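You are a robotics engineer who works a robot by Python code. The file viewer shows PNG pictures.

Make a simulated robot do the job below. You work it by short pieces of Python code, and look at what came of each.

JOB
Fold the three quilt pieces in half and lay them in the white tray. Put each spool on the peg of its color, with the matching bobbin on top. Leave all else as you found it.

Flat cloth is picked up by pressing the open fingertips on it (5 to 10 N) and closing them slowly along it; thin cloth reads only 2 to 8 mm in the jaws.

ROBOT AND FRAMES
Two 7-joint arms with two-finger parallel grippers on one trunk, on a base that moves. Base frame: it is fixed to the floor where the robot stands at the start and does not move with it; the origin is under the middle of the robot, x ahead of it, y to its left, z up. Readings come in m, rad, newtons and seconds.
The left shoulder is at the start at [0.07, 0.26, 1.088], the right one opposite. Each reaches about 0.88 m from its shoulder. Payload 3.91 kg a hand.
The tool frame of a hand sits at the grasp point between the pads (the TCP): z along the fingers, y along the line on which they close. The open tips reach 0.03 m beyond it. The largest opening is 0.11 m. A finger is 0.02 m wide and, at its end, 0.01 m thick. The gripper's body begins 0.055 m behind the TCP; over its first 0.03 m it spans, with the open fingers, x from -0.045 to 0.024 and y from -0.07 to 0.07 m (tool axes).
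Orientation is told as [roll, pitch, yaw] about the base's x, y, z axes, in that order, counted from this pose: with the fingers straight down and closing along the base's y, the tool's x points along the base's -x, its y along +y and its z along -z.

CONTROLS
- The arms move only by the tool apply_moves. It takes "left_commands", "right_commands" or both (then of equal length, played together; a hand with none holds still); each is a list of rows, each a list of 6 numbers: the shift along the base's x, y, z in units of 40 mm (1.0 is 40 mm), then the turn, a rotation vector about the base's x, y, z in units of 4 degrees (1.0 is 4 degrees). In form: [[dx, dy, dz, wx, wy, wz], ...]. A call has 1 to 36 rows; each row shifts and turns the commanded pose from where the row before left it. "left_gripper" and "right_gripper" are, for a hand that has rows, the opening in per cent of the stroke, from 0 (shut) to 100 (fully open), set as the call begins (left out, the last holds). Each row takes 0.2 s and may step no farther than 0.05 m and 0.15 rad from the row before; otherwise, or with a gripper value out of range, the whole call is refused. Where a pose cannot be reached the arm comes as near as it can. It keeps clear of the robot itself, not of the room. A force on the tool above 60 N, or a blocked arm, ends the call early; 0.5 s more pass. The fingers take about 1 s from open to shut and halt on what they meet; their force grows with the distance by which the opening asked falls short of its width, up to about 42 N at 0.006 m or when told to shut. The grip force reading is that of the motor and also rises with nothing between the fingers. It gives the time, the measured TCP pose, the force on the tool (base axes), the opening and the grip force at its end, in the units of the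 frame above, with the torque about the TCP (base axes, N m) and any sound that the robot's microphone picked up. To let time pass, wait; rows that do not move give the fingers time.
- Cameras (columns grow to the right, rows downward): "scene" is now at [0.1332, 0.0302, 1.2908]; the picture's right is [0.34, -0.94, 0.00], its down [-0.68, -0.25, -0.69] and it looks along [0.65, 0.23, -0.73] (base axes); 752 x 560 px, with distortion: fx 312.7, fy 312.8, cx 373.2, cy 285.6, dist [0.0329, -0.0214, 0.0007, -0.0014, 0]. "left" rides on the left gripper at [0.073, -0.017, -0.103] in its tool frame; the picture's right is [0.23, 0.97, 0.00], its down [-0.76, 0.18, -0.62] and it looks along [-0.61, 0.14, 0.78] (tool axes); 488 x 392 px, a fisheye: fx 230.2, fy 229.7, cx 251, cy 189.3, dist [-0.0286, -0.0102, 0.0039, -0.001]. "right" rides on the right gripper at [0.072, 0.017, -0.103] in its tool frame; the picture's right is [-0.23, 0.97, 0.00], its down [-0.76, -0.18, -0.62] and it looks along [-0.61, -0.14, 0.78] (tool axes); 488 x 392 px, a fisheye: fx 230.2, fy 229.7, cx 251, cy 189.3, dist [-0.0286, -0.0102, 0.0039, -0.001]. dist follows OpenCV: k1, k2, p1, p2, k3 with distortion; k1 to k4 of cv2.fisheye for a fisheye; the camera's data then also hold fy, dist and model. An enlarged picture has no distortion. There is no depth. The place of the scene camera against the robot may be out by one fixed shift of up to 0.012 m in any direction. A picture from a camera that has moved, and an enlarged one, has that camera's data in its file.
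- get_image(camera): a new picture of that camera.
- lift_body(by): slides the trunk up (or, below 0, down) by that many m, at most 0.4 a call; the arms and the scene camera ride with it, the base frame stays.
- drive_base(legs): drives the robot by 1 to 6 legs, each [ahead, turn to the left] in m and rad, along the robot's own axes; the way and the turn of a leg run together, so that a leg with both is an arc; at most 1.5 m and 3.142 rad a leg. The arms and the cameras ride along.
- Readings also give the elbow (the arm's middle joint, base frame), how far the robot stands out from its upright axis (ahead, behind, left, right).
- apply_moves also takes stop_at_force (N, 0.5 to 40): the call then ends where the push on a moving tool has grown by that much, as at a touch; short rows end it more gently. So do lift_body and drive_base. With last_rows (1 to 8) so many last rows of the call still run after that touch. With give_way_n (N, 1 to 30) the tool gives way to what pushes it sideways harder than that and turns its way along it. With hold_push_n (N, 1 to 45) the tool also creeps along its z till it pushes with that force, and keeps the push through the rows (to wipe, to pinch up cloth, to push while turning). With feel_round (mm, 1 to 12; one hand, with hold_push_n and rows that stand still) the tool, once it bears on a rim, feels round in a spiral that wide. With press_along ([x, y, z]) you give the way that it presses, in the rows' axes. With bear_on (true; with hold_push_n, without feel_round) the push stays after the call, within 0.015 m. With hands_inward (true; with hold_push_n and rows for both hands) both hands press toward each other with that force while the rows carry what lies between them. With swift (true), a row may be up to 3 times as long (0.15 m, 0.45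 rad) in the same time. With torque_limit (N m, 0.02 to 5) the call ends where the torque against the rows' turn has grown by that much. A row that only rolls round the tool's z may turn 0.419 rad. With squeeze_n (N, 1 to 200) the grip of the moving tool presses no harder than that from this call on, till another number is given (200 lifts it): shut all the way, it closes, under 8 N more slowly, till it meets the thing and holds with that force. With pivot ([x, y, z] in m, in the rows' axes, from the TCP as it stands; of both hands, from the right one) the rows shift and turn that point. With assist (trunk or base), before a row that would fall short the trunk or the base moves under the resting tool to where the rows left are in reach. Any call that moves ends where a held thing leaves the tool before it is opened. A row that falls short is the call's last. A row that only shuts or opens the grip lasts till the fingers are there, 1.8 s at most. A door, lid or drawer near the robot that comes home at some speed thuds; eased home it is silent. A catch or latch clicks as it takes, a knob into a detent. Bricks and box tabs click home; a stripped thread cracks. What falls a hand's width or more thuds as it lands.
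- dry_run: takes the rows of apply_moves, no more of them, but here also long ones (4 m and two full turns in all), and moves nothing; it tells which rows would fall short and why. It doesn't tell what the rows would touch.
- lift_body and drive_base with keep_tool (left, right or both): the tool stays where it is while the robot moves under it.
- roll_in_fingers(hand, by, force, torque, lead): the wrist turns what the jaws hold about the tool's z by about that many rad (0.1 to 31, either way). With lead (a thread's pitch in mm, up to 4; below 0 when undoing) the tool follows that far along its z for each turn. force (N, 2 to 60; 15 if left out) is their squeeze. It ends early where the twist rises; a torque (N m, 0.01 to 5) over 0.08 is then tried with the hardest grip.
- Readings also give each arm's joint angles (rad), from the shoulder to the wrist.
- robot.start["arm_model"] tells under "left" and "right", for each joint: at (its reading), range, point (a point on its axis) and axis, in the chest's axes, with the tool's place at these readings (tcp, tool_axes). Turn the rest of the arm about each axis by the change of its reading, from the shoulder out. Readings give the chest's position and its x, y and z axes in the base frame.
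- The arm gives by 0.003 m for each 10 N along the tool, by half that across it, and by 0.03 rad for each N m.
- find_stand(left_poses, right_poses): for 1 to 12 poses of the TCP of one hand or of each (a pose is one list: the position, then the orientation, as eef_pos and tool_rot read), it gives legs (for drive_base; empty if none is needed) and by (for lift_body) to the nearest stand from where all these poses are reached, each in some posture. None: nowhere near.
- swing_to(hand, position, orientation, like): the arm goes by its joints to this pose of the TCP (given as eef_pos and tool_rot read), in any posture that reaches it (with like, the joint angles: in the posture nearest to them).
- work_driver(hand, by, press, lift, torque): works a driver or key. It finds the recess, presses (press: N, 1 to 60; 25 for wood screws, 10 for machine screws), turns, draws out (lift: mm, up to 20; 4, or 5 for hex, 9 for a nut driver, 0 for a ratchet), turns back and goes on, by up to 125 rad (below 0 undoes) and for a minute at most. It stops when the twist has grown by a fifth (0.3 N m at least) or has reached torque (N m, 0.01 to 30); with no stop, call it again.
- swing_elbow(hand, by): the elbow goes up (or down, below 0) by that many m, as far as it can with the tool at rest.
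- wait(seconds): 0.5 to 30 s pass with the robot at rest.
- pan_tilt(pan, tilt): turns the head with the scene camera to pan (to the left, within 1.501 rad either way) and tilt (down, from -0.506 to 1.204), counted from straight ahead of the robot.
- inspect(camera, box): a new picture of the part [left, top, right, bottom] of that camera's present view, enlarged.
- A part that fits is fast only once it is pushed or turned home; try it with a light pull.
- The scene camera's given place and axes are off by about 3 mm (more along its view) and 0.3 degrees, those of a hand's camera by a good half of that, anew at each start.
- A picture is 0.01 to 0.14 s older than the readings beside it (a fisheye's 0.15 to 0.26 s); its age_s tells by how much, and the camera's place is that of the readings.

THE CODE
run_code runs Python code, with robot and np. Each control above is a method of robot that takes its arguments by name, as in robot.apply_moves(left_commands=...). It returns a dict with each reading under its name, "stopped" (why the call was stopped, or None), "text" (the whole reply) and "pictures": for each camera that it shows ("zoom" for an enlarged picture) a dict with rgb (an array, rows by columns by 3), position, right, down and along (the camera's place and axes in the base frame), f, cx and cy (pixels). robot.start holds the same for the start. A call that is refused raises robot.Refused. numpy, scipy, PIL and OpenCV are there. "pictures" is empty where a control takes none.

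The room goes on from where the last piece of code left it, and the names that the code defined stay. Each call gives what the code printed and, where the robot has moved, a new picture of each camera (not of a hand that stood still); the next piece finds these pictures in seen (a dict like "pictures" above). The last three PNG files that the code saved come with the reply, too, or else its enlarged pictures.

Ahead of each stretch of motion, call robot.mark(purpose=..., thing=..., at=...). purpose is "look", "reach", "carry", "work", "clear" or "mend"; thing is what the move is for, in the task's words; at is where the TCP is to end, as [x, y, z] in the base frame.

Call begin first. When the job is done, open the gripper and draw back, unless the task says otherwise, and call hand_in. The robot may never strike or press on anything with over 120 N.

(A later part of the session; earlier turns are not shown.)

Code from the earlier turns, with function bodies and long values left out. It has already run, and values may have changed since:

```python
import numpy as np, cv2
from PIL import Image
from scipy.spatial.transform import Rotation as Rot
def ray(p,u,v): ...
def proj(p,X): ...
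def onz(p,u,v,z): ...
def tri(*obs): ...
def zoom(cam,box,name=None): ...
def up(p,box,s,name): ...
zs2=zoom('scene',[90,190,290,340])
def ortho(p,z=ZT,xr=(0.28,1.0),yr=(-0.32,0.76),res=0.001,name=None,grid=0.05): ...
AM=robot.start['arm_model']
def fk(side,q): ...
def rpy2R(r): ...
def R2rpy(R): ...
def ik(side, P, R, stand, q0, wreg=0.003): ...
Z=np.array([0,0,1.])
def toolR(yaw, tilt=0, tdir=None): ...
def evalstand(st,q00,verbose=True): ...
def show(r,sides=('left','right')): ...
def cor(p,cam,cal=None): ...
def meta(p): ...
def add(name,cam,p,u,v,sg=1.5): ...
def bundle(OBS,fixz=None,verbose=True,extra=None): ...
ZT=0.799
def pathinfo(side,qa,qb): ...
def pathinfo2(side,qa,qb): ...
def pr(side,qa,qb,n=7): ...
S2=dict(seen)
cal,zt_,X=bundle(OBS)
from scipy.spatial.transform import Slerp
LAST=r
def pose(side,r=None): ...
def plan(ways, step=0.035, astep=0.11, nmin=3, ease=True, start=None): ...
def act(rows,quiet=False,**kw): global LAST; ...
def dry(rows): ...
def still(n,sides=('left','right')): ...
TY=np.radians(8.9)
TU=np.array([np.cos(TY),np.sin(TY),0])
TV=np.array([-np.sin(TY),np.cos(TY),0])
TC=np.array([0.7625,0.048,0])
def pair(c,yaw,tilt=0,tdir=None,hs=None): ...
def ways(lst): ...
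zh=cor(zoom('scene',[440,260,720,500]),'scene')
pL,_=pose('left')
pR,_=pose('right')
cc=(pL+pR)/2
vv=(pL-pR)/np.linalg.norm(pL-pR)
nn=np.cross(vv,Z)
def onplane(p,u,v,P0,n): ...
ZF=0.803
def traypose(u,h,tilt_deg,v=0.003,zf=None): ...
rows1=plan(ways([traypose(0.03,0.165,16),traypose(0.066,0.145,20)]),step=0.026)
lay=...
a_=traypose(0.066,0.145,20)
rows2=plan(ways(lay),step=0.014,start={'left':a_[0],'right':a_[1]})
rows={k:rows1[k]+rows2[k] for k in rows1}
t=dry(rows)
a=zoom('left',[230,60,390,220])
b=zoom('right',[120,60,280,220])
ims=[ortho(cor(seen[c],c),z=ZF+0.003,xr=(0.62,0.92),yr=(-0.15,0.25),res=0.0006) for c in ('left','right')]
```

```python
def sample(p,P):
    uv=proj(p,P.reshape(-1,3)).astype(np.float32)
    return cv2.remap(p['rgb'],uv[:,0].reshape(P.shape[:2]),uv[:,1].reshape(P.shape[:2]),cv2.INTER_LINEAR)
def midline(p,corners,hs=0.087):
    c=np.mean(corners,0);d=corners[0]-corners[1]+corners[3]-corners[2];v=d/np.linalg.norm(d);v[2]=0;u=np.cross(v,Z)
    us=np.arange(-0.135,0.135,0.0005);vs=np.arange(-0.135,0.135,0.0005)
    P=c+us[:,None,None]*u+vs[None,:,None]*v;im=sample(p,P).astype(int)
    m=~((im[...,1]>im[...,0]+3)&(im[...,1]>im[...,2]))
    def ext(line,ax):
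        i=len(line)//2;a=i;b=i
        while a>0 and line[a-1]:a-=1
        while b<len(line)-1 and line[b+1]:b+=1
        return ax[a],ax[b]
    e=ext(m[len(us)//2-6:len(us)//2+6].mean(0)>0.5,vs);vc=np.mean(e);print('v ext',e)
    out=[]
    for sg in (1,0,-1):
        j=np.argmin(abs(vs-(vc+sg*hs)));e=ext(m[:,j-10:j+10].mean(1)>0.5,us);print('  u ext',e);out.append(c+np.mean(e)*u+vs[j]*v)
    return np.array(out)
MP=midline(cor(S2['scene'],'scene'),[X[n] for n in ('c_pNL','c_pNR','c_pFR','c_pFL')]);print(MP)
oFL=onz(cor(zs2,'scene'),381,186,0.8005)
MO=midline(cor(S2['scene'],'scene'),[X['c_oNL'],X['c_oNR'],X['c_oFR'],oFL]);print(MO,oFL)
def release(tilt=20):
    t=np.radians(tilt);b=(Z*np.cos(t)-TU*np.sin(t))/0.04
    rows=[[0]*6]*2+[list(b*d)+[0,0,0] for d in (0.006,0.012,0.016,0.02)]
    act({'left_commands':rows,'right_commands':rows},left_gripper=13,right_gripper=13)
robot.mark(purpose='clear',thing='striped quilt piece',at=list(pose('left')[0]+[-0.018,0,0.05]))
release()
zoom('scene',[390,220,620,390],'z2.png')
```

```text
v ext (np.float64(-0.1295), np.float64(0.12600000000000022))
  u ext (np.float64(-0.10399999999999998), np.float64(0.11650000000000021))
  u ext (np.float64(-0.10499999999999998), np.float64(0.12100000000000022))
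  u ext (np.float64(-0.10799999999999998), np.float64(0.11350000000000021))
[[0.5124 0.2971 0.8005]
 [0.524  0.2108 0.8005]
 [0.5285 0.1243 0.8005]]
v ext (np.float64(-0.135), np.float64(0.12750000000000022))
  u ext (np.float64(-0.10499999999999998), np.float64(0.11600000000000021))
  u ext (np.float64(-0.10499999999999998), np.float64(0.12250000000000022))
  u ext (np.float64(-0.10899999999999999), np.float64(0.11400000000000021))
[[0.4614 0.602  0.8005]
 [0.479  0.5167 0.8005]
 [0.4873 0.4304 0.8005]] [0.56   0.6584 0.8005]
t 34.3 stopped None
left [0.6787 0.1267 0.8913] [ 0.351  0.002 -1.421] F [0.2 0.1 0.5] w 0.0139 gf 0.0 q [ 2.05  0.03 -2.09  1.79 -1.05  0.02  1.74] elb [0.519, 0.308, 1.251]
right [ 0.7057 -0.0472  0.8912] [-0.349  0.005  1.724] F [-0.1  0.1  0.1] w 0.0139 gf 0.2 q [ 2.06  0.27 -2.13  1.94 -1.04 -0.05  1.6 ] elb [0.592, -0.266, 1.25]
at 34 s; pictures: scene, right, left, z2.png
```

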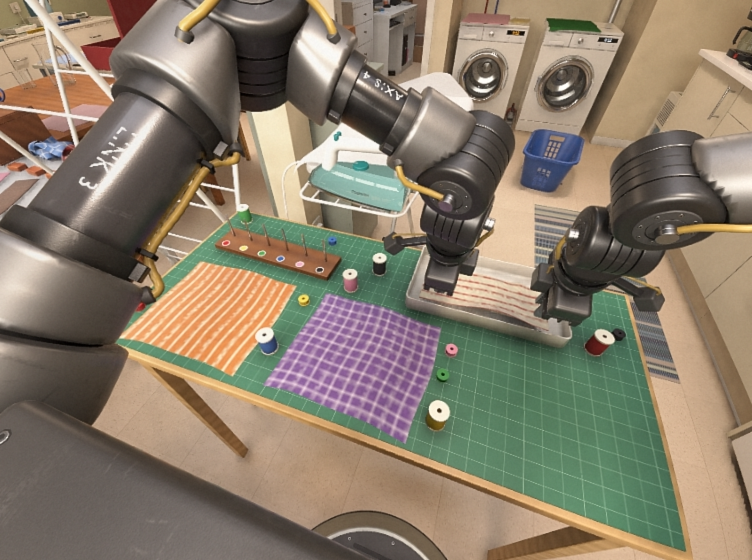

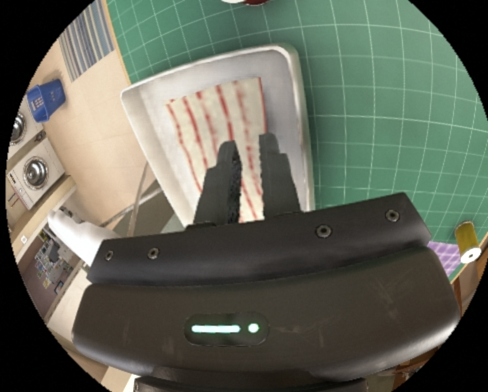

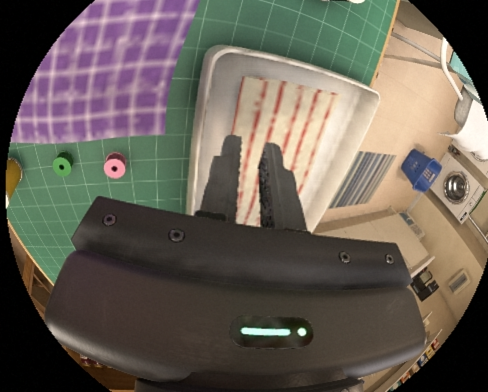

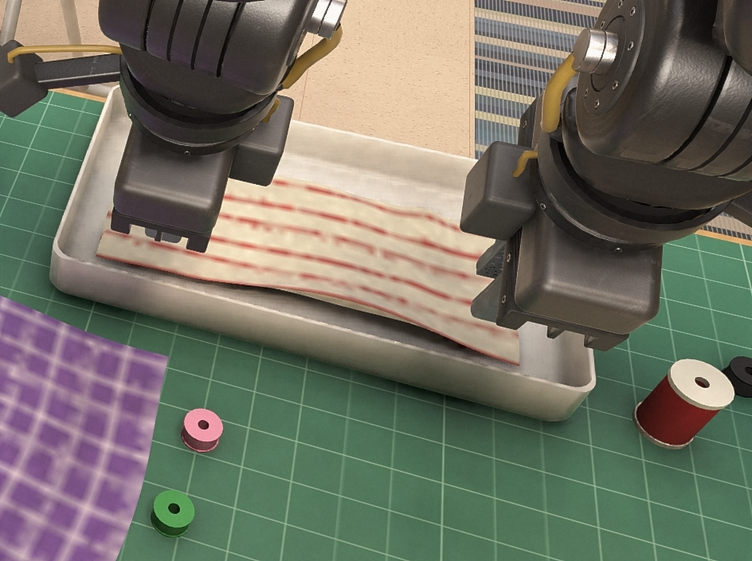

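```python
def gpair(M,z):
    c=(M[0]+M[2])/2;d=M[0]-M[2];yaw=np.arctan2(-d[0],d[1]);return np.r_[c[:2],z],yaw,np.linalg.norm(d)/2
cP,yP,HS=gpair(MP,ZT+0.038);print(cP,np.degrees(yP),HS)
c0=(pose('left')[0]+pose('right')[0])/2
mid=(c0+cP)/2;mid[2]=0.92
rows=plan(ways([pair(mid,(TY+yP)/2,np.radians(9),TU),pair(np.r_[cP[:2],0.875],yP),pair(cP,yP)]),step=0.03)
t=dry(rows)
if 'every row' in t:
    robot.mark(purpose='reach',thing='purple quilt piece',at=list(pair(cP,yP)[0][0]))
    act(rows,left_gripper=45,right_gripper=45)
    act(still(4),hold_push_n=7)
    zoom('scene',[390,220,620,390],'z2.png')
```

```text
[0.5205 0.2107 0.837 ] 5.324414311718764 0.08676764924055966
dry: every row is in reach
t 37.2 stopped None
left [0.5126 0.2968 0.8367] [-0.003  0.002 -1.475] F [0.1 0.1 0.3] w 0.0499 gf 0.1 q [ 2.02  0.55 -2.18  2.3  -1.05  0.05  1.6 ] elb [0.46, 0.495, 1.218]
right [0.5297 0.125  0.8371] [-0.002 -0.005  1.66 ] F [0.  0.1 0.1] w 0.0499 gf 0.1 q [ 1.93 -0.2  -1.95  1.81 -1.05  0.24  2.06] elb [0.577, -0.087, 1.207]
t 38.2 stopped None
left [0.5127 0.297  0.8311] [ 0.     0.003 -1.475] F [-0.8  3.2  7.6] w 0.0499 gf 0.0 q [ 2.    0.55 -2.19  2.3  -1.05  0.04  1.6 ] elb [0.462, 0.494, 1.213]
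right [0.5297 0.125  0.8312] [-0.002 -0.003  1.66 ] F [ 0.9 -1.   8.6] w 0.0499 gf 0.0 q [ 1.92 -0.21 -1.96  1.81 -1.05  0.22  2.06] elb [0.578, -0.085, 1.202]
at 38 s; pictures: scene, right, left, z2.png
```

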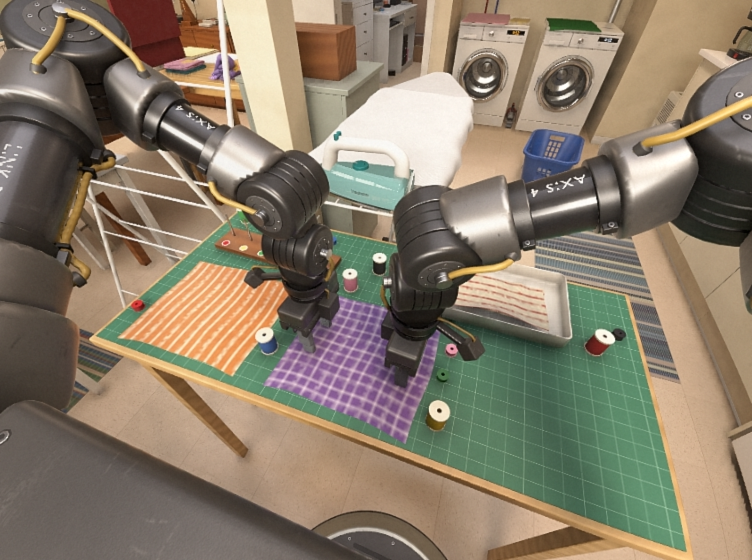

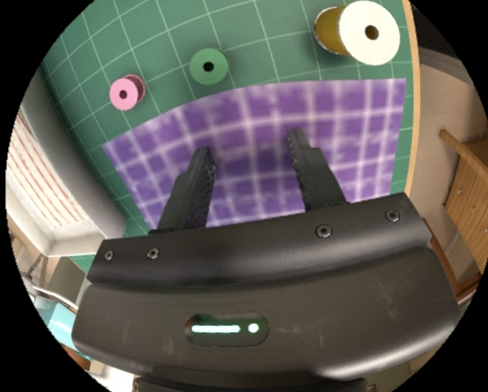

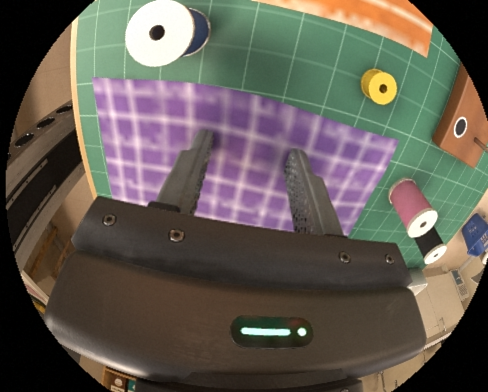

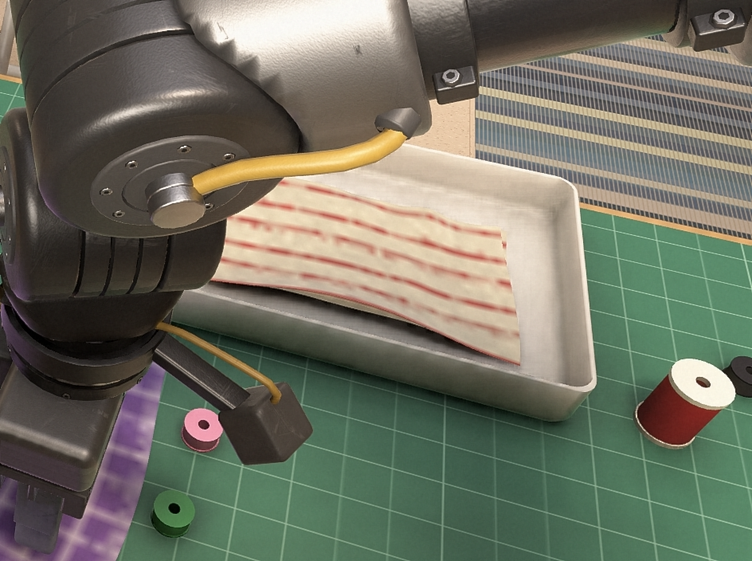

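```python
robot.mark(purpose='work',thing='purple quilt piece',at=list(pose('left')[0]))
act(still(6),hold_push_n=7,left_gripper=0,right_gripper=0,squeeze_n=7)
ok=LAST['left_gripper_width']>0.0012 and LAST['right_gripper_width']>0.0012
if ok:
    pL,_=pose('left');pR,_=pose('right');c0=(pL+pR)/2;HS=np.linalg.norm(pL-pR)/2-0.0005
    c1=np.r_[c0[:2],0.95];c2=np.r_[c0[:2]+[0.02,-0.01],1.0]
    rows=plan(ways([pair(c1,yP),pair(c2,yP)]),step=0.02)
    rows={k:[[0]*6]+v for k,v in rows.items()}
    robot.mark(purpose='work',thing='purple quilt piece',at=list(pair(c2,yP)[0][0]))
    act(rows,squeeze_n=30,left_gripper=0,right_gripper=0)
    a=zoom('left',[210,55,300,145]);b=zoom('right',[200,65,290,155])
    Image.fromarray(np.hstack([a['rgb'],b['rgb']])).save('z1.png')
```

```text
t 43.4 stopped None
left [0.5116 0.2963 0.8311] [ 0.     0.002 -1.477] F [-1.6 -0.3  7.5] w 0.002 gf 8.4 q [ 2.    0.55 -2.18  2.3  -1.06  0.04  1.6 ] elb [0.462, 0.495, 1.211]
right [0.5286 0.1254 0.8312] [0.003 0.    1.66 ] F [-2.1 -0.3  7.1] w 0.002 gf 9.5 q [ 1.92 -0.21 -1.95  1.8  -1.05  0.23  2.05] elb [0.578, -0.084, 1.2]
t 46.3 stopped None
left [0.533  0.2866 0.9973] [ 0.     0.002 -1.477] F [ 0.1 -0.1 -0.2] w 0.002 gf 24.8 q [ 2.36  0.55 -2.03  2.19 -1.18  0.52  1.54] elb [0.397, 0.485, 1.317]
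right [0.549  0.1156 0.9981] [ 0.003 -0.002  1.669] F [-0.1  0.  -0.1] w 0.002 gf 24.4 q [ 2.22 -0.1  -1.78  1.74 -1.18  0.59  1.93] elb [0.538, -0.13, 1.309]
at 47 s; pictures: scene, right, left, z1.png
```

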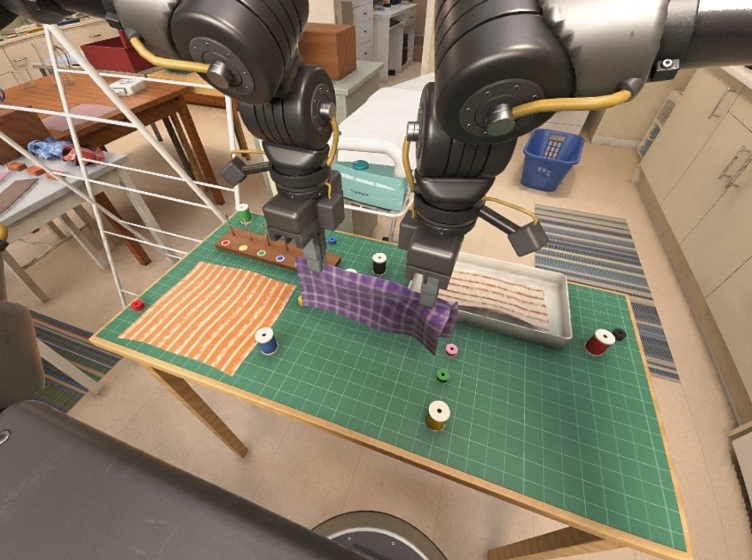

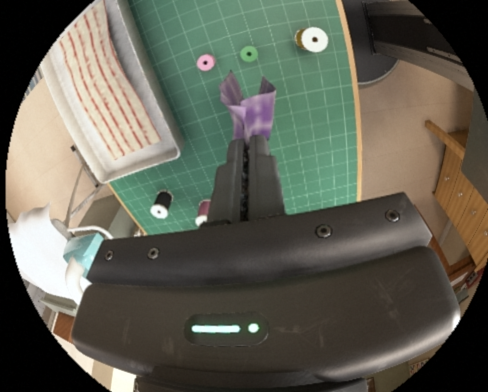

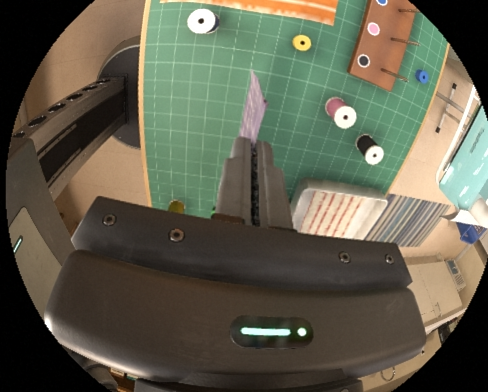

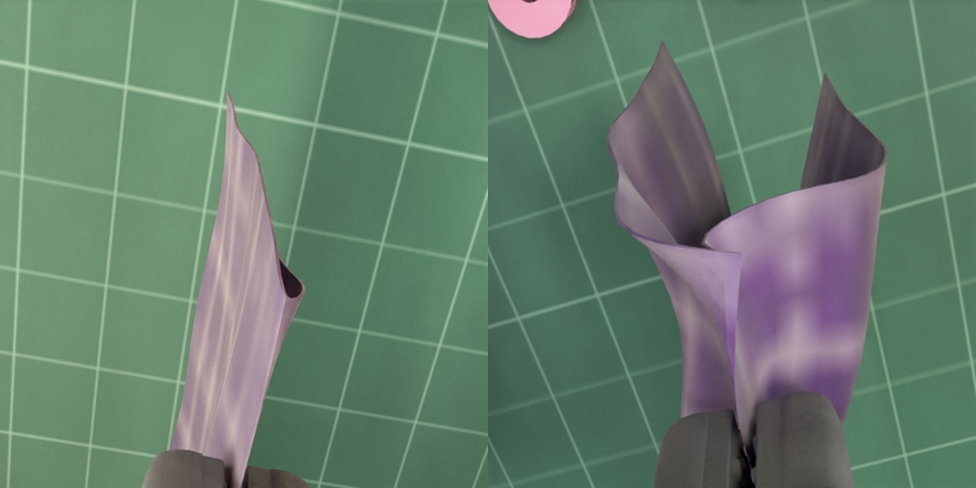

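```python
zh=cor(zoom('scene',[280,230,480,380],'z2.png'),'scene')
zoom('right',[50,5,190,185],'z3.png')
```

```text
at 47 s; pictures: z2.png, z3.png
```

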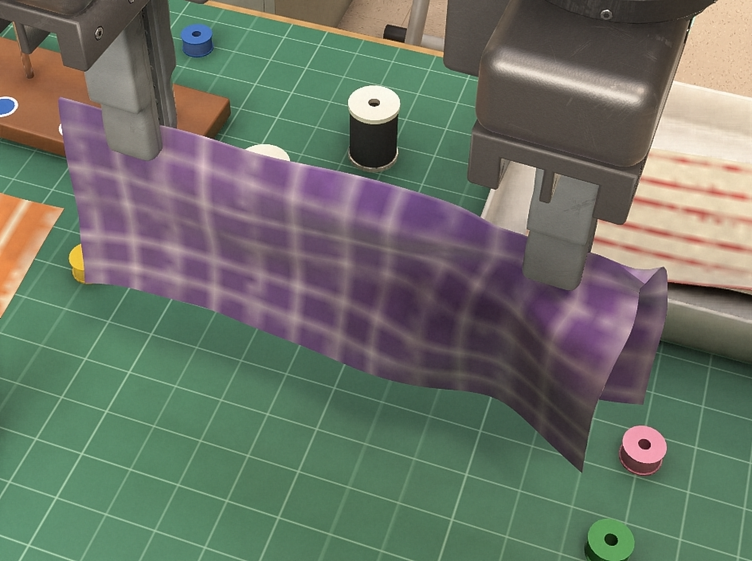

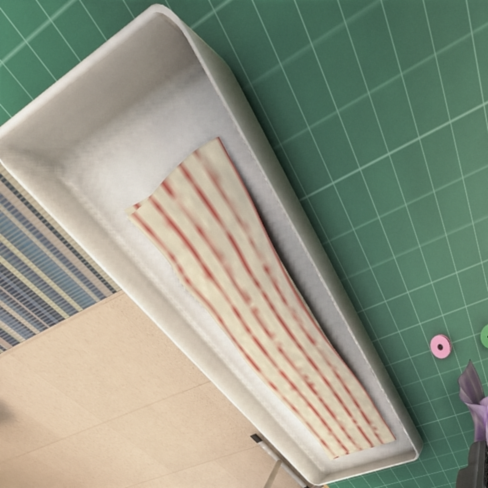

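```python
a_=traypose(0.068,0.145,20,v=0.0)
rows1=plan(ways([traypose(-0.08,0.175,10,v=0.05),traypose(0.035,0.165,18,v=0.003),a_]),step=0.03)
lay=[traypose(u,h,20,v=0.0) for u,h in ((0.066,0.108),(0.036,0.097),(0.009,0.072),(-0.018,0.041),(-0.037,0.014))]
rows2=plan(ways(lay),step=0.014,start={'left':a_[0],'right':a_[1]})
rows={k:rows1[k]+rows2[k] for k in rows1};print(len(rows['left_commands']))
t=dry(rows)
if 'every row' in t:
    robot.mark(purpose='carry',thing='purple quilt piece',at=list(lay[-1][0][0]))
    act(rows)
    a=zoom('left',[230,60,390,220]);b=zoom('right',[120,60,280,220])
    Image.fromarray(np.hstack([a['rgb'],b['rgb']])).save('z1.png')
    zoom('scene',[390,220,620,390],'z2.png')
```

```text
28
dry: every row is in reach
t 52.6 stopped None
left [0.7028 0.1242 0.8455] [ 0.347 -0.002 -1.416] F [0.6 0.  0.7] w 0.002 gf 24.8 q [ 1.96 -0.01 -2.16  1.67 -0.98 -0.02  1.69] elb [0.534, 0.296, 1.217]
right [ 0.7291 -0.044   0.8447] [-0.353  0.     1.723] F [-0.1  0.2  0.5] w 0.002 gf 24.5 q [ 1.96  0.25 -2.17  1.83 -0.98 -0.11  1.53] elb [0.607, -0.257, 1.214]
at 53 s; pictures: scene, right, left, z1.png, z2.png
```

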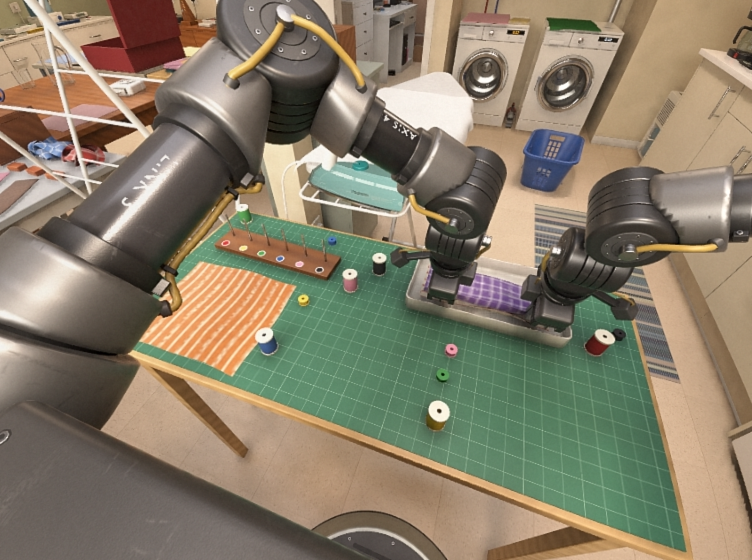

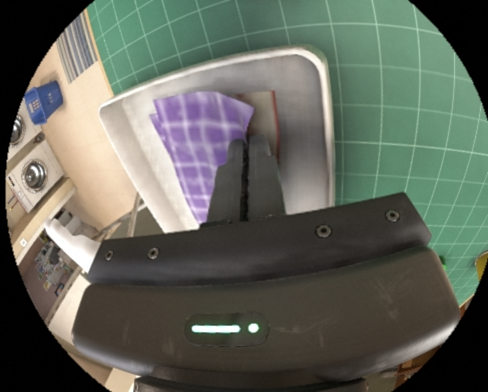

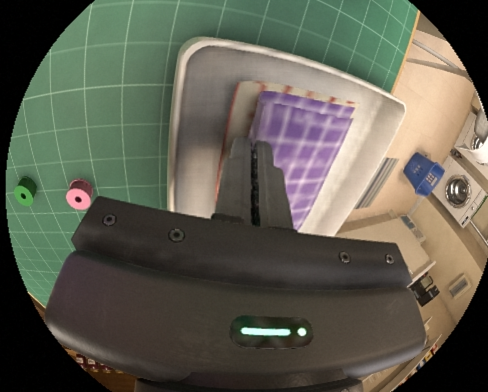

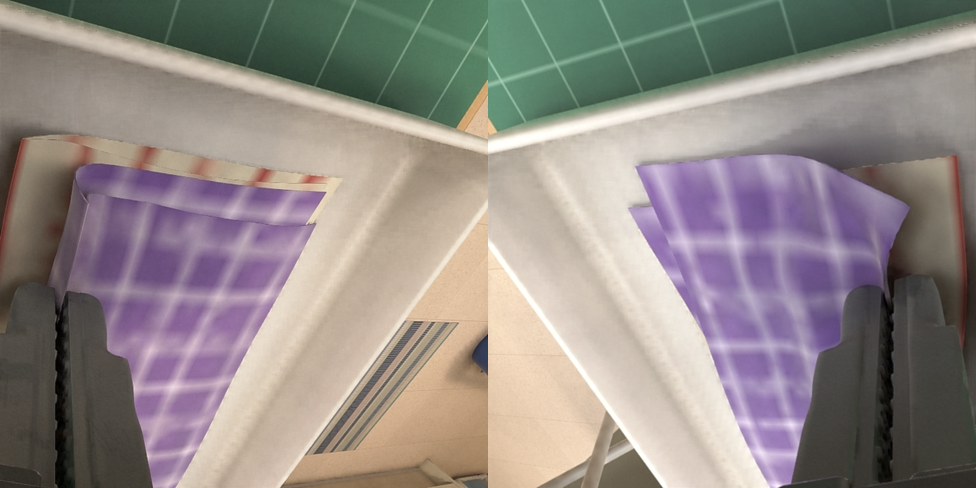

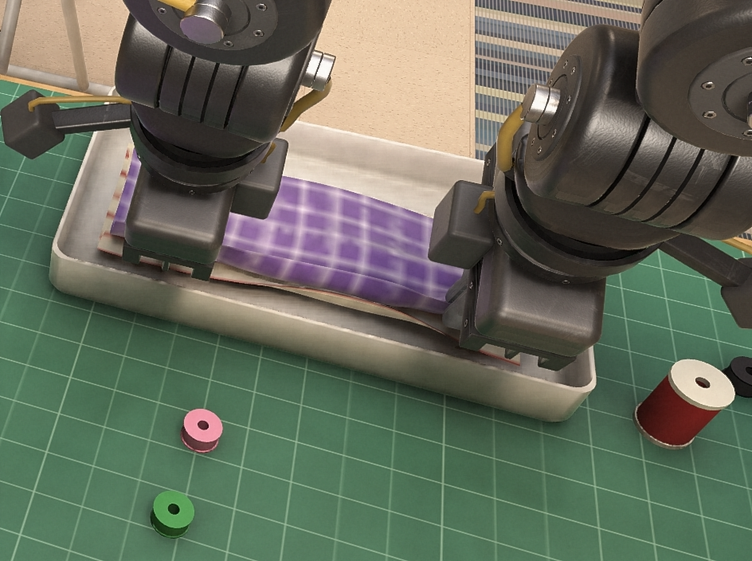

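```python
robot.mark(purpose='clear',thing='purple quilt piece',at=list(pose('left')[0]+[-0.018,0,0.05]))
release()
a=zoom('left',[215,50,355,190]);b=zoom('right',[150,50,290,190])
Image.fromarray(np.hstack([a['rgb'],b['rgb']])).save('z1.png')
zoom('scene',[390,220,620,390],'z2.png')
RG=np.array(AM['left']['range'])
def margin(q): return np.minimum(q-RG[:,0],RG[:,1]-q)
MO2=MO+np.array([-0.0004,0.002,0])
cO,yO,hO=gpair(MO2,ZT+0.038);print(cO,np.degrees(yO),hO)
for h in (0.7,0.8,0.9,1.0):
    for z in (0.83,1.0):
        A,B=pair(np.r_[cO[:2],z],yO,hs=hO)
        o=[]
        for sd,T in (('left',A),('right',B)):
            q,e,pts=ik(sd,*T,(0.143,0.0096,h,1.089),np.array(LAST[sd+'_joint angles']));o.append((round(e,4),q.round(2),pts[3].round(2)))
        print(h,z,*o[0],'|',*o[1])
```

```text
t 54.5 stopped None
left [0.6843 0.122  0.8965] [ 0.349 -0.002 -1.415] F [ 0.5 -0.1  0.3] w 0.0139 gf 0.1 q [ 2.06  0.01 -2.09  1.76 -1.04  0.05  1.74] elb [0.518, 0.303, 1.254]
right [ 0.7105 -0.0474  0.8956] [-0.353  0.     1.723] F [ 0.3 -0.3 -0.1] w 0.0139 gf 0.1 q [ 2.07  0.27 -2.13  1.93 -1.03 -0.04  1.59] elb [0.59, -0.267, 1.253]
[0.4739 0.5182 0.837 ] 8.58661640630993 0.08676296558676609
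0.7 0.83 0.0001 [ 1.97  0.25 -2.53  1.37 -0.79  0.54  0.59] [0.25 0.54 1.21] | 0.0003 [ 1.78 -0.36 -2.    1.02 -1.23  0.43  1.96] [0.52 0.2  1.15]
0.7 1.0 0.0002 [ 2.25  0.21 -2.53  1.3  -0.98  0.84  0.47] [0.22 0.5  1.31] | 0.0053 [ 2.18 -0.36 -2.08  1.06 -1.17  0.84  2.  ] [0.48 0.17 1.27]
0.8 0.83 0.0001 [ 1.93  0.1  -2.53  1.22 -0.78  0.63  0.56] [0.25 0.51 1.2 ] | 0.0001 [ 1.81 -0.21 -2.01  1.22 -1.18  0.38  2.1 ] [0.55 0.21 1.16]
0.8 1.0 0.0003 [ 2.2   0.05 -2.53  1.14 -0.97  0.93  0.41] [0.23 0.47 1.29] | 0.0001 [ 2.13 -0.23 -1.98  1.14 -1.32  0.72  2.  ] [0.51 0.18 1.27]
0.9 0.83 0.0002 [ 1.88 -0.06 -2.53  1.03 -0.8   0.73  0.49] [0.24 0.49 1.18] | 0.0001 [ 1.81 -0.06 -2.    1.38 -1.18  0.32  2.2 ] [0.58 0.22 1.17]
0.9 1.0 0.0007 [ 2.12 -0.12 -2.53  0.9  -1.05  1.03  0.28] [0.24 0.45 1.26] | 0.0001 [ 2.12 -0.07 -1.93  1.3  -1.34  0.63  2.1 ] [0.55 0.19 1.28]
1.0 0.83 0.0006 [ 1.79 -0.24 -2.53  0.75 -0.9   0.84  0.34] [0.25 0.45 1.14] | 0.0 [ 1.83  0.08 -2.01  1.53 -1.17  0.27  2.3 ] [0.6  0.24 1.17]
1.0 1.0 0.0091 [ 2.04 -0.27 -2.53  0.68 -1.14  1.1   0.14] [0.24 0.42 1.23] | 0.0001 [ 2.13  0.08 -1.92  1.46 -1.34  0.59  2.21] [0.58 0.2  1.28]
at 54 s; pictures: scene, right, left, z1.png, z2.png
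```

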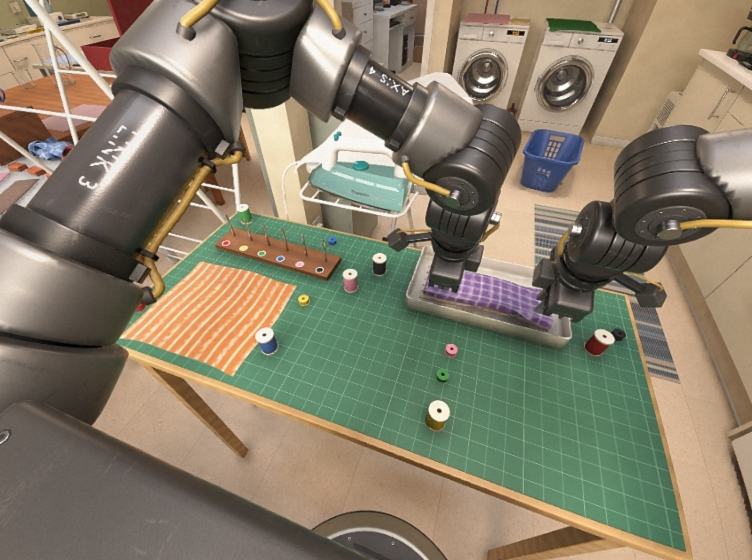

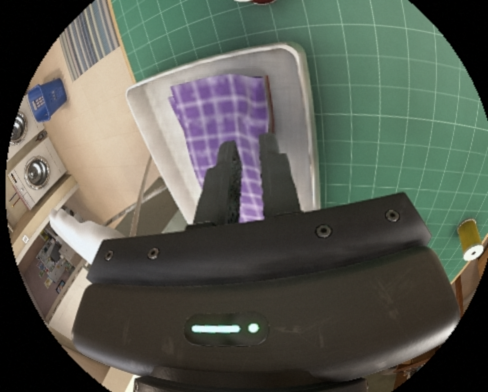

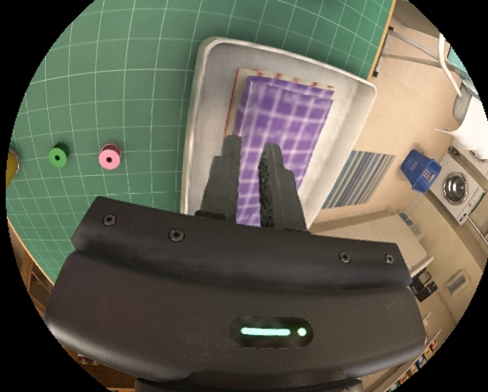

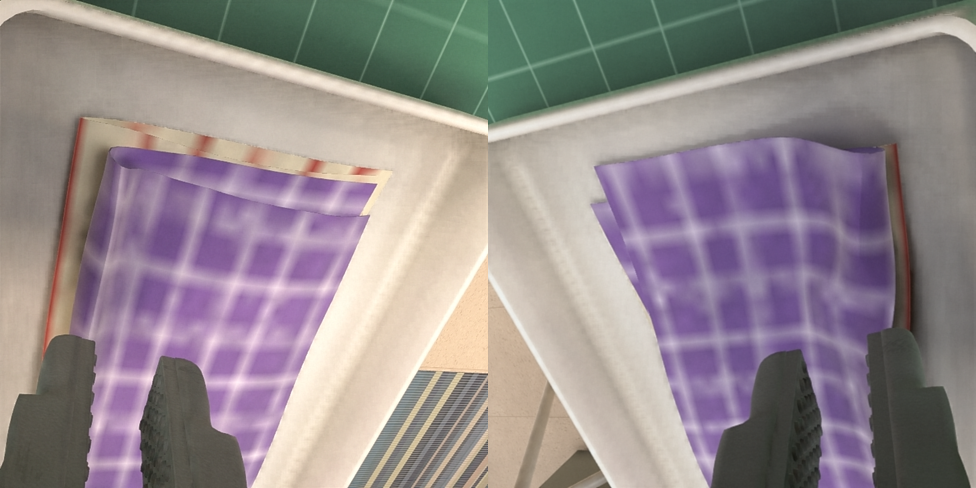

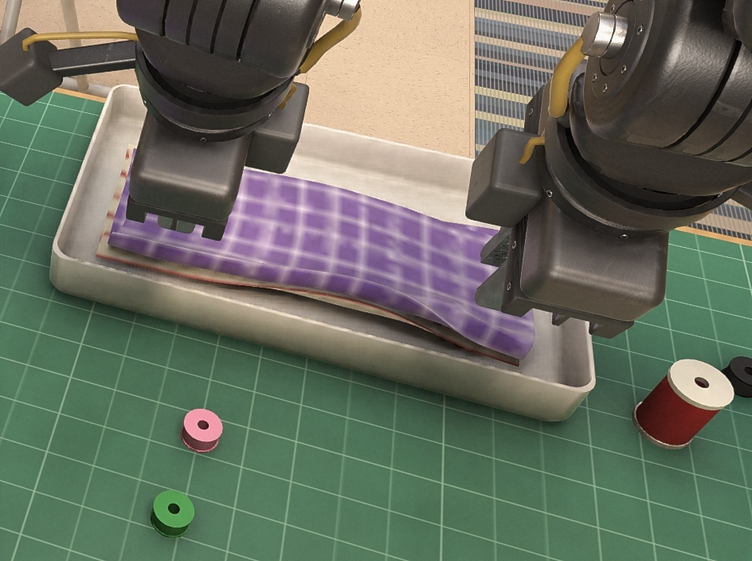

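```python
def base(r=None):
    r=r or LAST;c=np.array(r['chest position']);ax=np.array(r['chest axes']);return np.array([c[0],c[1],np.arctan2(ax[0][1],ax[0][0])])
def after(b,leg):
    d,t=leg
    if abs(t)<1e-6: dx,dy=d,0
    else: dx,dy=d*np.sin(t)/t,d*(1-np.cos(t))/t
    c,s_=np.cos(b[2]),np.sin(b[2]);return np.array([b[0]+c*dx-s_*dy,b[1]+s_*dx+c*dy,b[2]+t])
def back(T,b0,b1):
    # pose now that becomes T when the base goes from b0 to b1
    Rz=Rot.from_euler('z',b0[2]-b1[2]).as_matrix()
    return Rz@(T[0]-[b1[0],b1[1],0])+[b0[0],b0[1],0],Rz@T[1]
b0=base();print(b0)
HS=hO
for leg in ([0,0.66],[0.04,0.64],[0.05,0.58]):
    b1=after(b0,leg)
    seq=[[back(T,b0,b1) for T in pair(np.r_[cO[:2],z],yO)] for z in (0.96,0.828,1.0)]
    print(leg,b1,seq[0][0][0],seq[0][1][0]);dry(plan(ways(seq),step=0.04))
```

```text
[0.1433 0.0096 0.1395]
[0, 0.66] [0.1433 0.0096 0.7995] [0.7587 0.2844 0.96  ] [0.6739 0.1329 0.96  ]
dry: every row is in reach
[0.04, 0.64] [0.1785 0.027  0.7795] [0.7144 0.3037 0.96  ] [0.6327 0.1506 0.96  ]
dry: every row is in reach
[0.05, 0.58] [0.1881 0.0301 0.7195] [0.686  0.3401 0.96  ] [0.6136 0.1823 0.96  ]
dry: every row is in reach
at 54 s; pictures: scene
```

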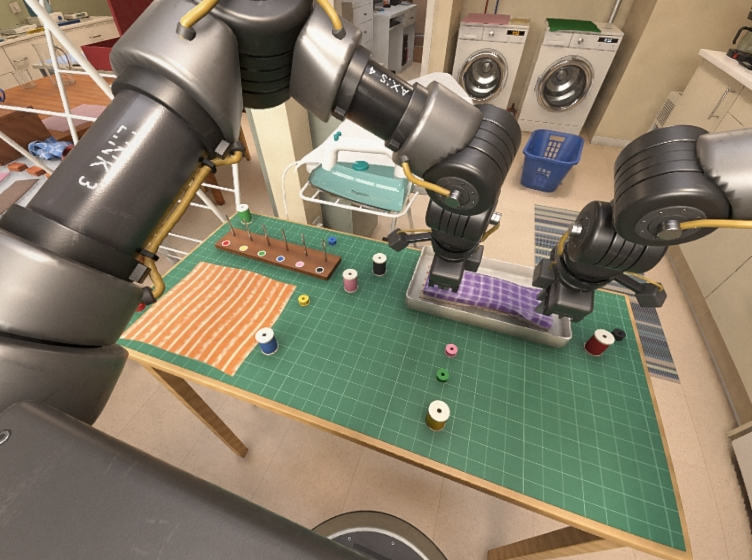

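```python
leg=[0,0.66];b1=after(b0,leg)
T=[back(T,b0,b1) for T in pair(np.r_[cO[:2],0.965],yO)]
cur=[pose('left'),pose('right')]
def between(A,B,t,dz=0):
    return (A[0]+(B[0]-A[0])*t+[0,0,dz],Slerp([0,1],Rot.from_matrix([A[1],B[1]]))(t).as_matrix())
rows=plan(ways([[between(cur[i],T[i],0.4,0.02) for i in (0,1)],T]),step=0.035,astep=0.12)
t=dry(rows)
if 'every row' in t:
    robot.mark(purpose='reach',thing='orange quilt piece',at=list(pair(np.r_[cO[:2],0.965],yO)[0][0]))
    act(rows,left_gripper=45,right_gripper=45)
    S4=dict(LAST['pictures'])
    LAST=robot.drive_base(legs=[leg]);show(LAST);print(base())
```

```text
dry: every row is in reach
t 56.6 stopped None
left [0.7588 0.2841 0.9639] [ 0.    -0.002 -2.082] F [ 0.1 -0.1 -0.2] w 0.0499 gf 0.0 q [ 2.08  0.11 -2.34  1.1  -1.16  0.76  0.3 ] elb [0.512, 0.343, 1.256]
right [0.6732 0.1339 0.9651] [ 0.    -0.002  1.059] F [-0.1  0.2 -0.2] w 0.0499 gf 0.0 q [ 2.09 -0.22 -2.    1.21 -1.23  0.66  2.08] elb [0.553, -0.085, 1.258]
t 59.3 stopped None
left [0.4632 0.6036 0.9641] [-0.002  0.    -1.424] F [ 0.  -0.3  0. ] w 0.0499 gf 0.0 q [ 2.08  0.11 -2.34  1.11 -1.16  0.76  0.3 ] elb [0.231, 0.499, 1.256]
right [0.488  0.4324 0.9645] [ 0.002 -0.004  1.719] F [ 0.2 -0.2 -0.1] w 0.0499 gf 0.1 q [ 2.09 -0.22 -2.    1.21 -1.23  0.66  2.08] elb [0.527, 0.185, 1.257]
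[0.1441 0.0104 0.7975]
at 59 s; pictures: scene, right, left
```

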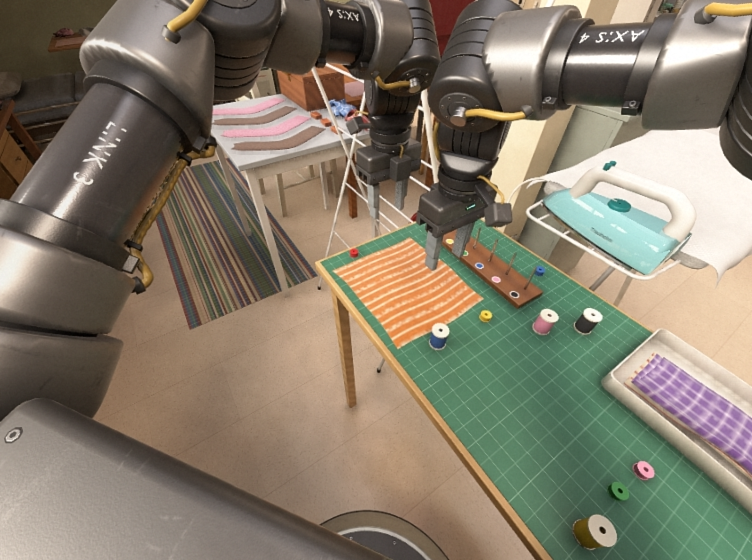

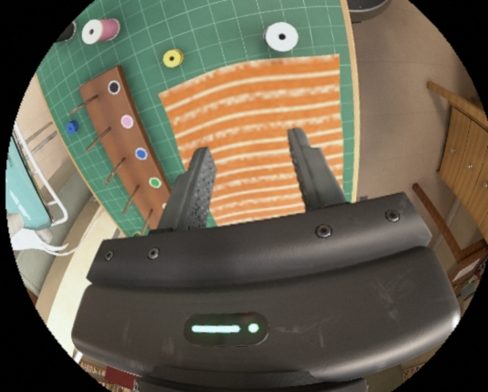

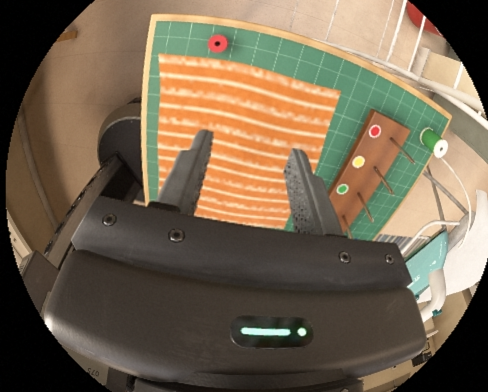

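```python
S5=dict(seen)
ims=[]
xr=(0.30,0.66);yr=(0.33,0.72)
for c in ('left','right'):
    im=ortho(cor(S5[c],c),z=ZT+0.0015,xr=xr,yr=yr,res=0.0006)
    for Pq in (MO2[0],MO2[2]):
        cv2.circle(im,(int(round((yr[1]-Pq[1])/0.0006)),int(round((xr[1]-Pq[0])/0.0006))),4,(0,0,255),1)
    ims.append(im)
Image.fromarray(np.hstack(ims)).save('z1.png')
zl7=zoom('left',[345,105,455,215]);zl8=zoom('left',[320,150,410,240])
zr7=zoom('right',[55,60,165,170]);zr8=zoom('right',[90,135,175,230])
Image.fromarray(np.vstack([np.hstack([zl7['rgb'],zl8['rgb']]),np.hstack([zr7['rgb'],zr8['rgb']])])).save('z2.png')
zs5=zoom('scene',[435,215,565,315],'z3.png')
```

```text
at 59 s; pictures: z1.png, z2.png, z3.png
```

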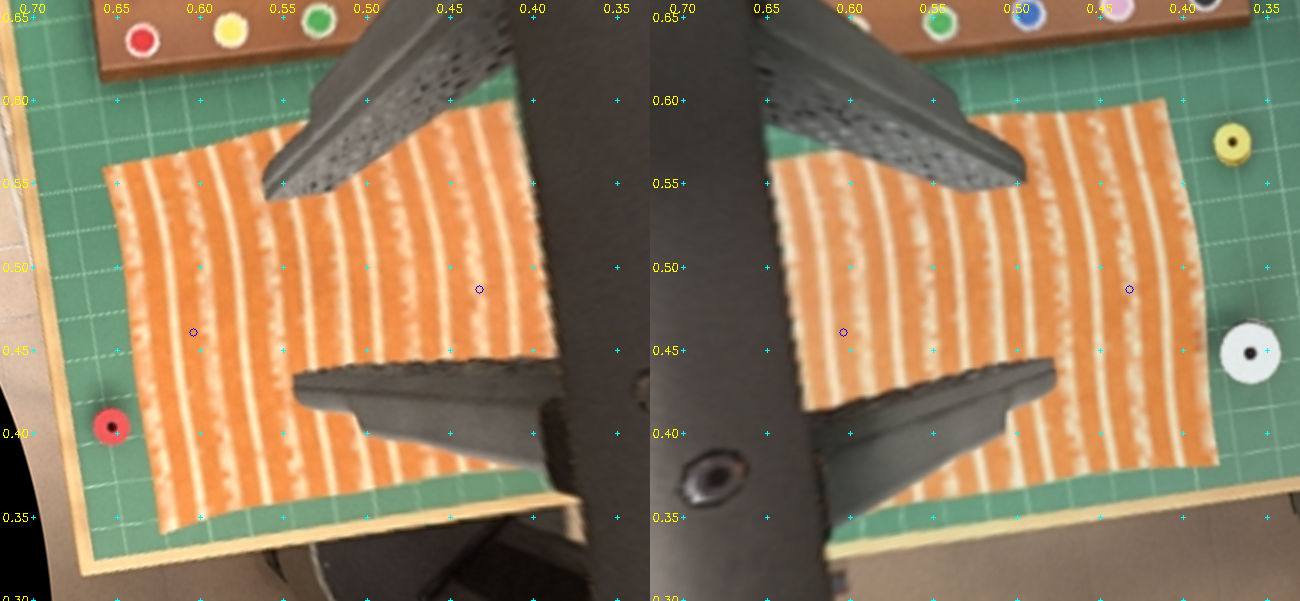

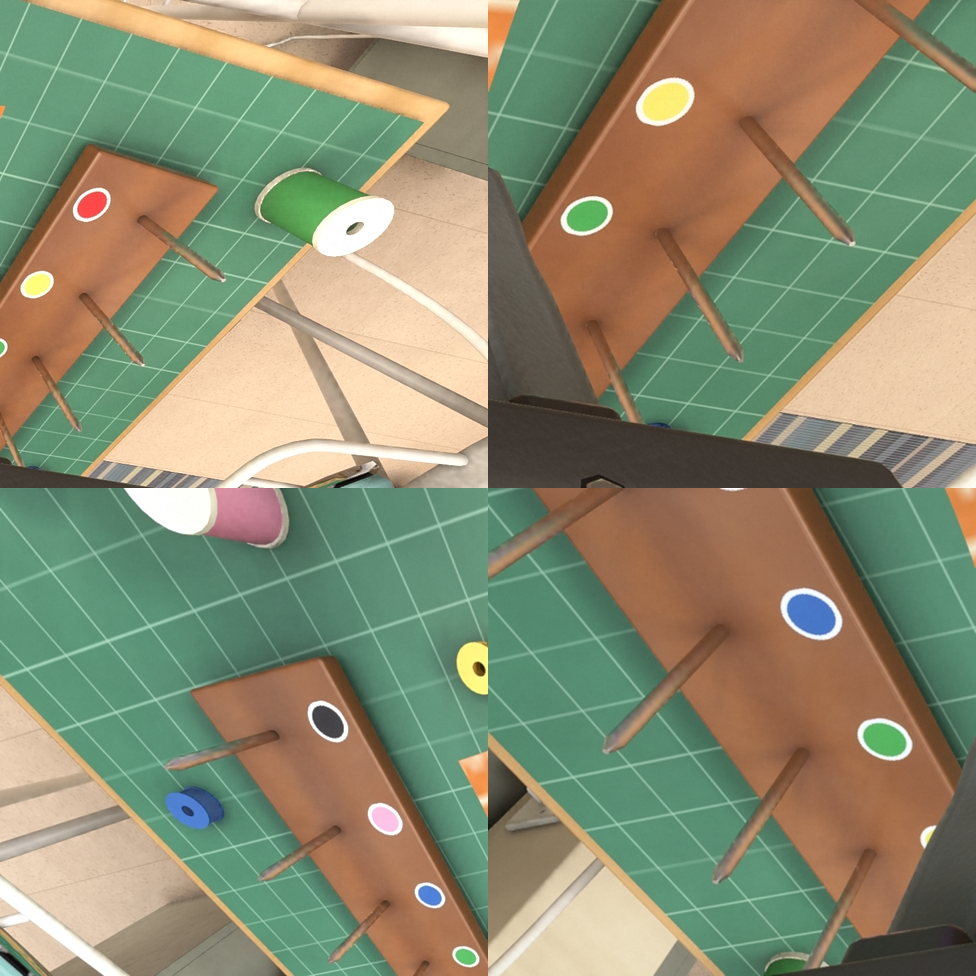

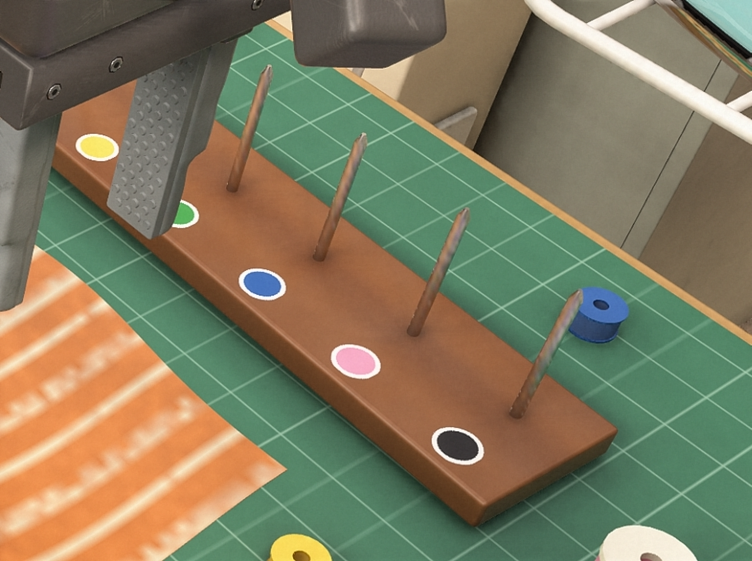

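```python
MO3=np.array([[0.4605,0.6025,0.8],[0,0,0],[0.4872,0.4305,0.8]])
cO,yO,HS=gpair(MO3,ZT+0.038)
rows=plan(ways([pair(cO,yO)]),step=0.03)
robot.mark(purpose='reach',thing='orange quilt piece',at=list(pair(cO,yO)[0][0]))
act(rows)
act(still(4),hold_push_n=7)
if LAST['stopped'] is None and min(LAST['left_wrist_force'][2],LAST['right_wrist_force'][2])>4:
    robot.mark(purpose='work',thing='orange quilt piece',at=list(pose('left')[0]))
    act(still(6),hold_push_n=7,left_gripper=0,right_gripper=0,squeeze_n=7)
    if LAST['left_gripper_width']>0.0012 and LAST['right_gripper_width']>0.0012:
        pL,_=pose('left');pR,_=pose('right');c0=(pL+pR)/2;HS=np.linalg.norm(pL-pR)/2
        c2=np.r_[c0[:2],1.015]
        rows=plan(ways([pair(c2,yO)]),step=0.02)
        rows={k:[[0]*6]+v for k,v in rows.items()};dry(rows)
        robot.mark(purpose='work',thing='orange quilt piece',at=list(pair(c2,yO)[0][0]))
        act(rows,squeeze_n=30,left_gripper=0,right_gripper=0)
        a=zoom('left',[210,55,300,145]);b=zoom('right',[200,65,290,155])
        Image.fromarray(np.hstack([a['rgb'],b['rgb']])).save('z1.png')
        zh=cor(zoom('scene',[330,165,510,300],'z2.png'),'scene')
```

```text
t 61.0 stopped None
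left [0.4602 0.6024 0.8368] [-0.002  0.    -1.416] F [ 0.2 -0.4  0.1] w 0.0499 gf 0.1 q [ 1.83  0.18 -2.2   1.13 -1.14  0.47  0.34] elb [0.234, 0.535, 1.169]
right [0.487  0.4303 0.8363] [0.002 0.    1.728] F [-0.4 -0.1  0.3] w 0.0499 gf 0.0 q [ 1.84 -0.21 -2.05  1.25 -1.14  0.42  2.13] elb [0.551, 0.206, 1.174]
t 62.0 stopped None
left [0.4601 0.6026 0.8312] [ 0.     0.002 -1.416] F [-0.1  0.5  6.2] w 0.0499 gf 0.1 q [ 1.82  0.18 -2.2   1.13 -1.13  0.46  0.34] elb [0.235, 0.536, 1.164]
right [0.4873 0.4306 0.8312] [ 0.    -0.005  1.726] F [ 0.2 -0.3  6.6] w 0.0499 gf 0.1 q [ 1.83 -0.21 -2.05  1.25 -1.13  0.4   2.13] elb [0.552, 0.207, 1.17]
t 67.1 stopped None
left [0.4595 0.6017 0.8312] [ 0.003  0.005 -1.415] F [ 0.5 -0.6  4.9] w 0.002 gf 8.6 q [ 1.82  0.18 -2.19  1.14 -1.14  0.45  0.34] elb [0.234, 0.537, 1.164]
right [0.4854 0.4302 0.8312] [ 0.004 -0.002  1.724] F [-2.3 -2.   9. ] w 0.002 gf 9.2 q [ 1.83 -0.21 -2.04  1.24 -1.14  0.41  2.13] elb [0.551, 0.208, 1.168]
dry: every row is in reach
t 69.9 stopped None
left [0.4603 0.602  1.0121] [ 0.    -0.003 -1.416] F [ 0.1 -0.4 -0.2] w 0.002 gf 24.5 q [ 2.13  0.08 -2.32  1.01 -1.3   0.83  0.19] elb [0.233, 0.485, 1.274]
right [0.4869 0.4304 1.0114] [-0.004  0.003  1.724] F [ 0.2 -0.1 -0.1] w 0.002 gf 24.4 q [ 2.18 -0.24 -2.03  1.16 -1.26  0.78  2.02] elb [0.507, 0.177, 1.286]
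at 70 s; pictures: scene, right, left, z1.png, z2.png
```

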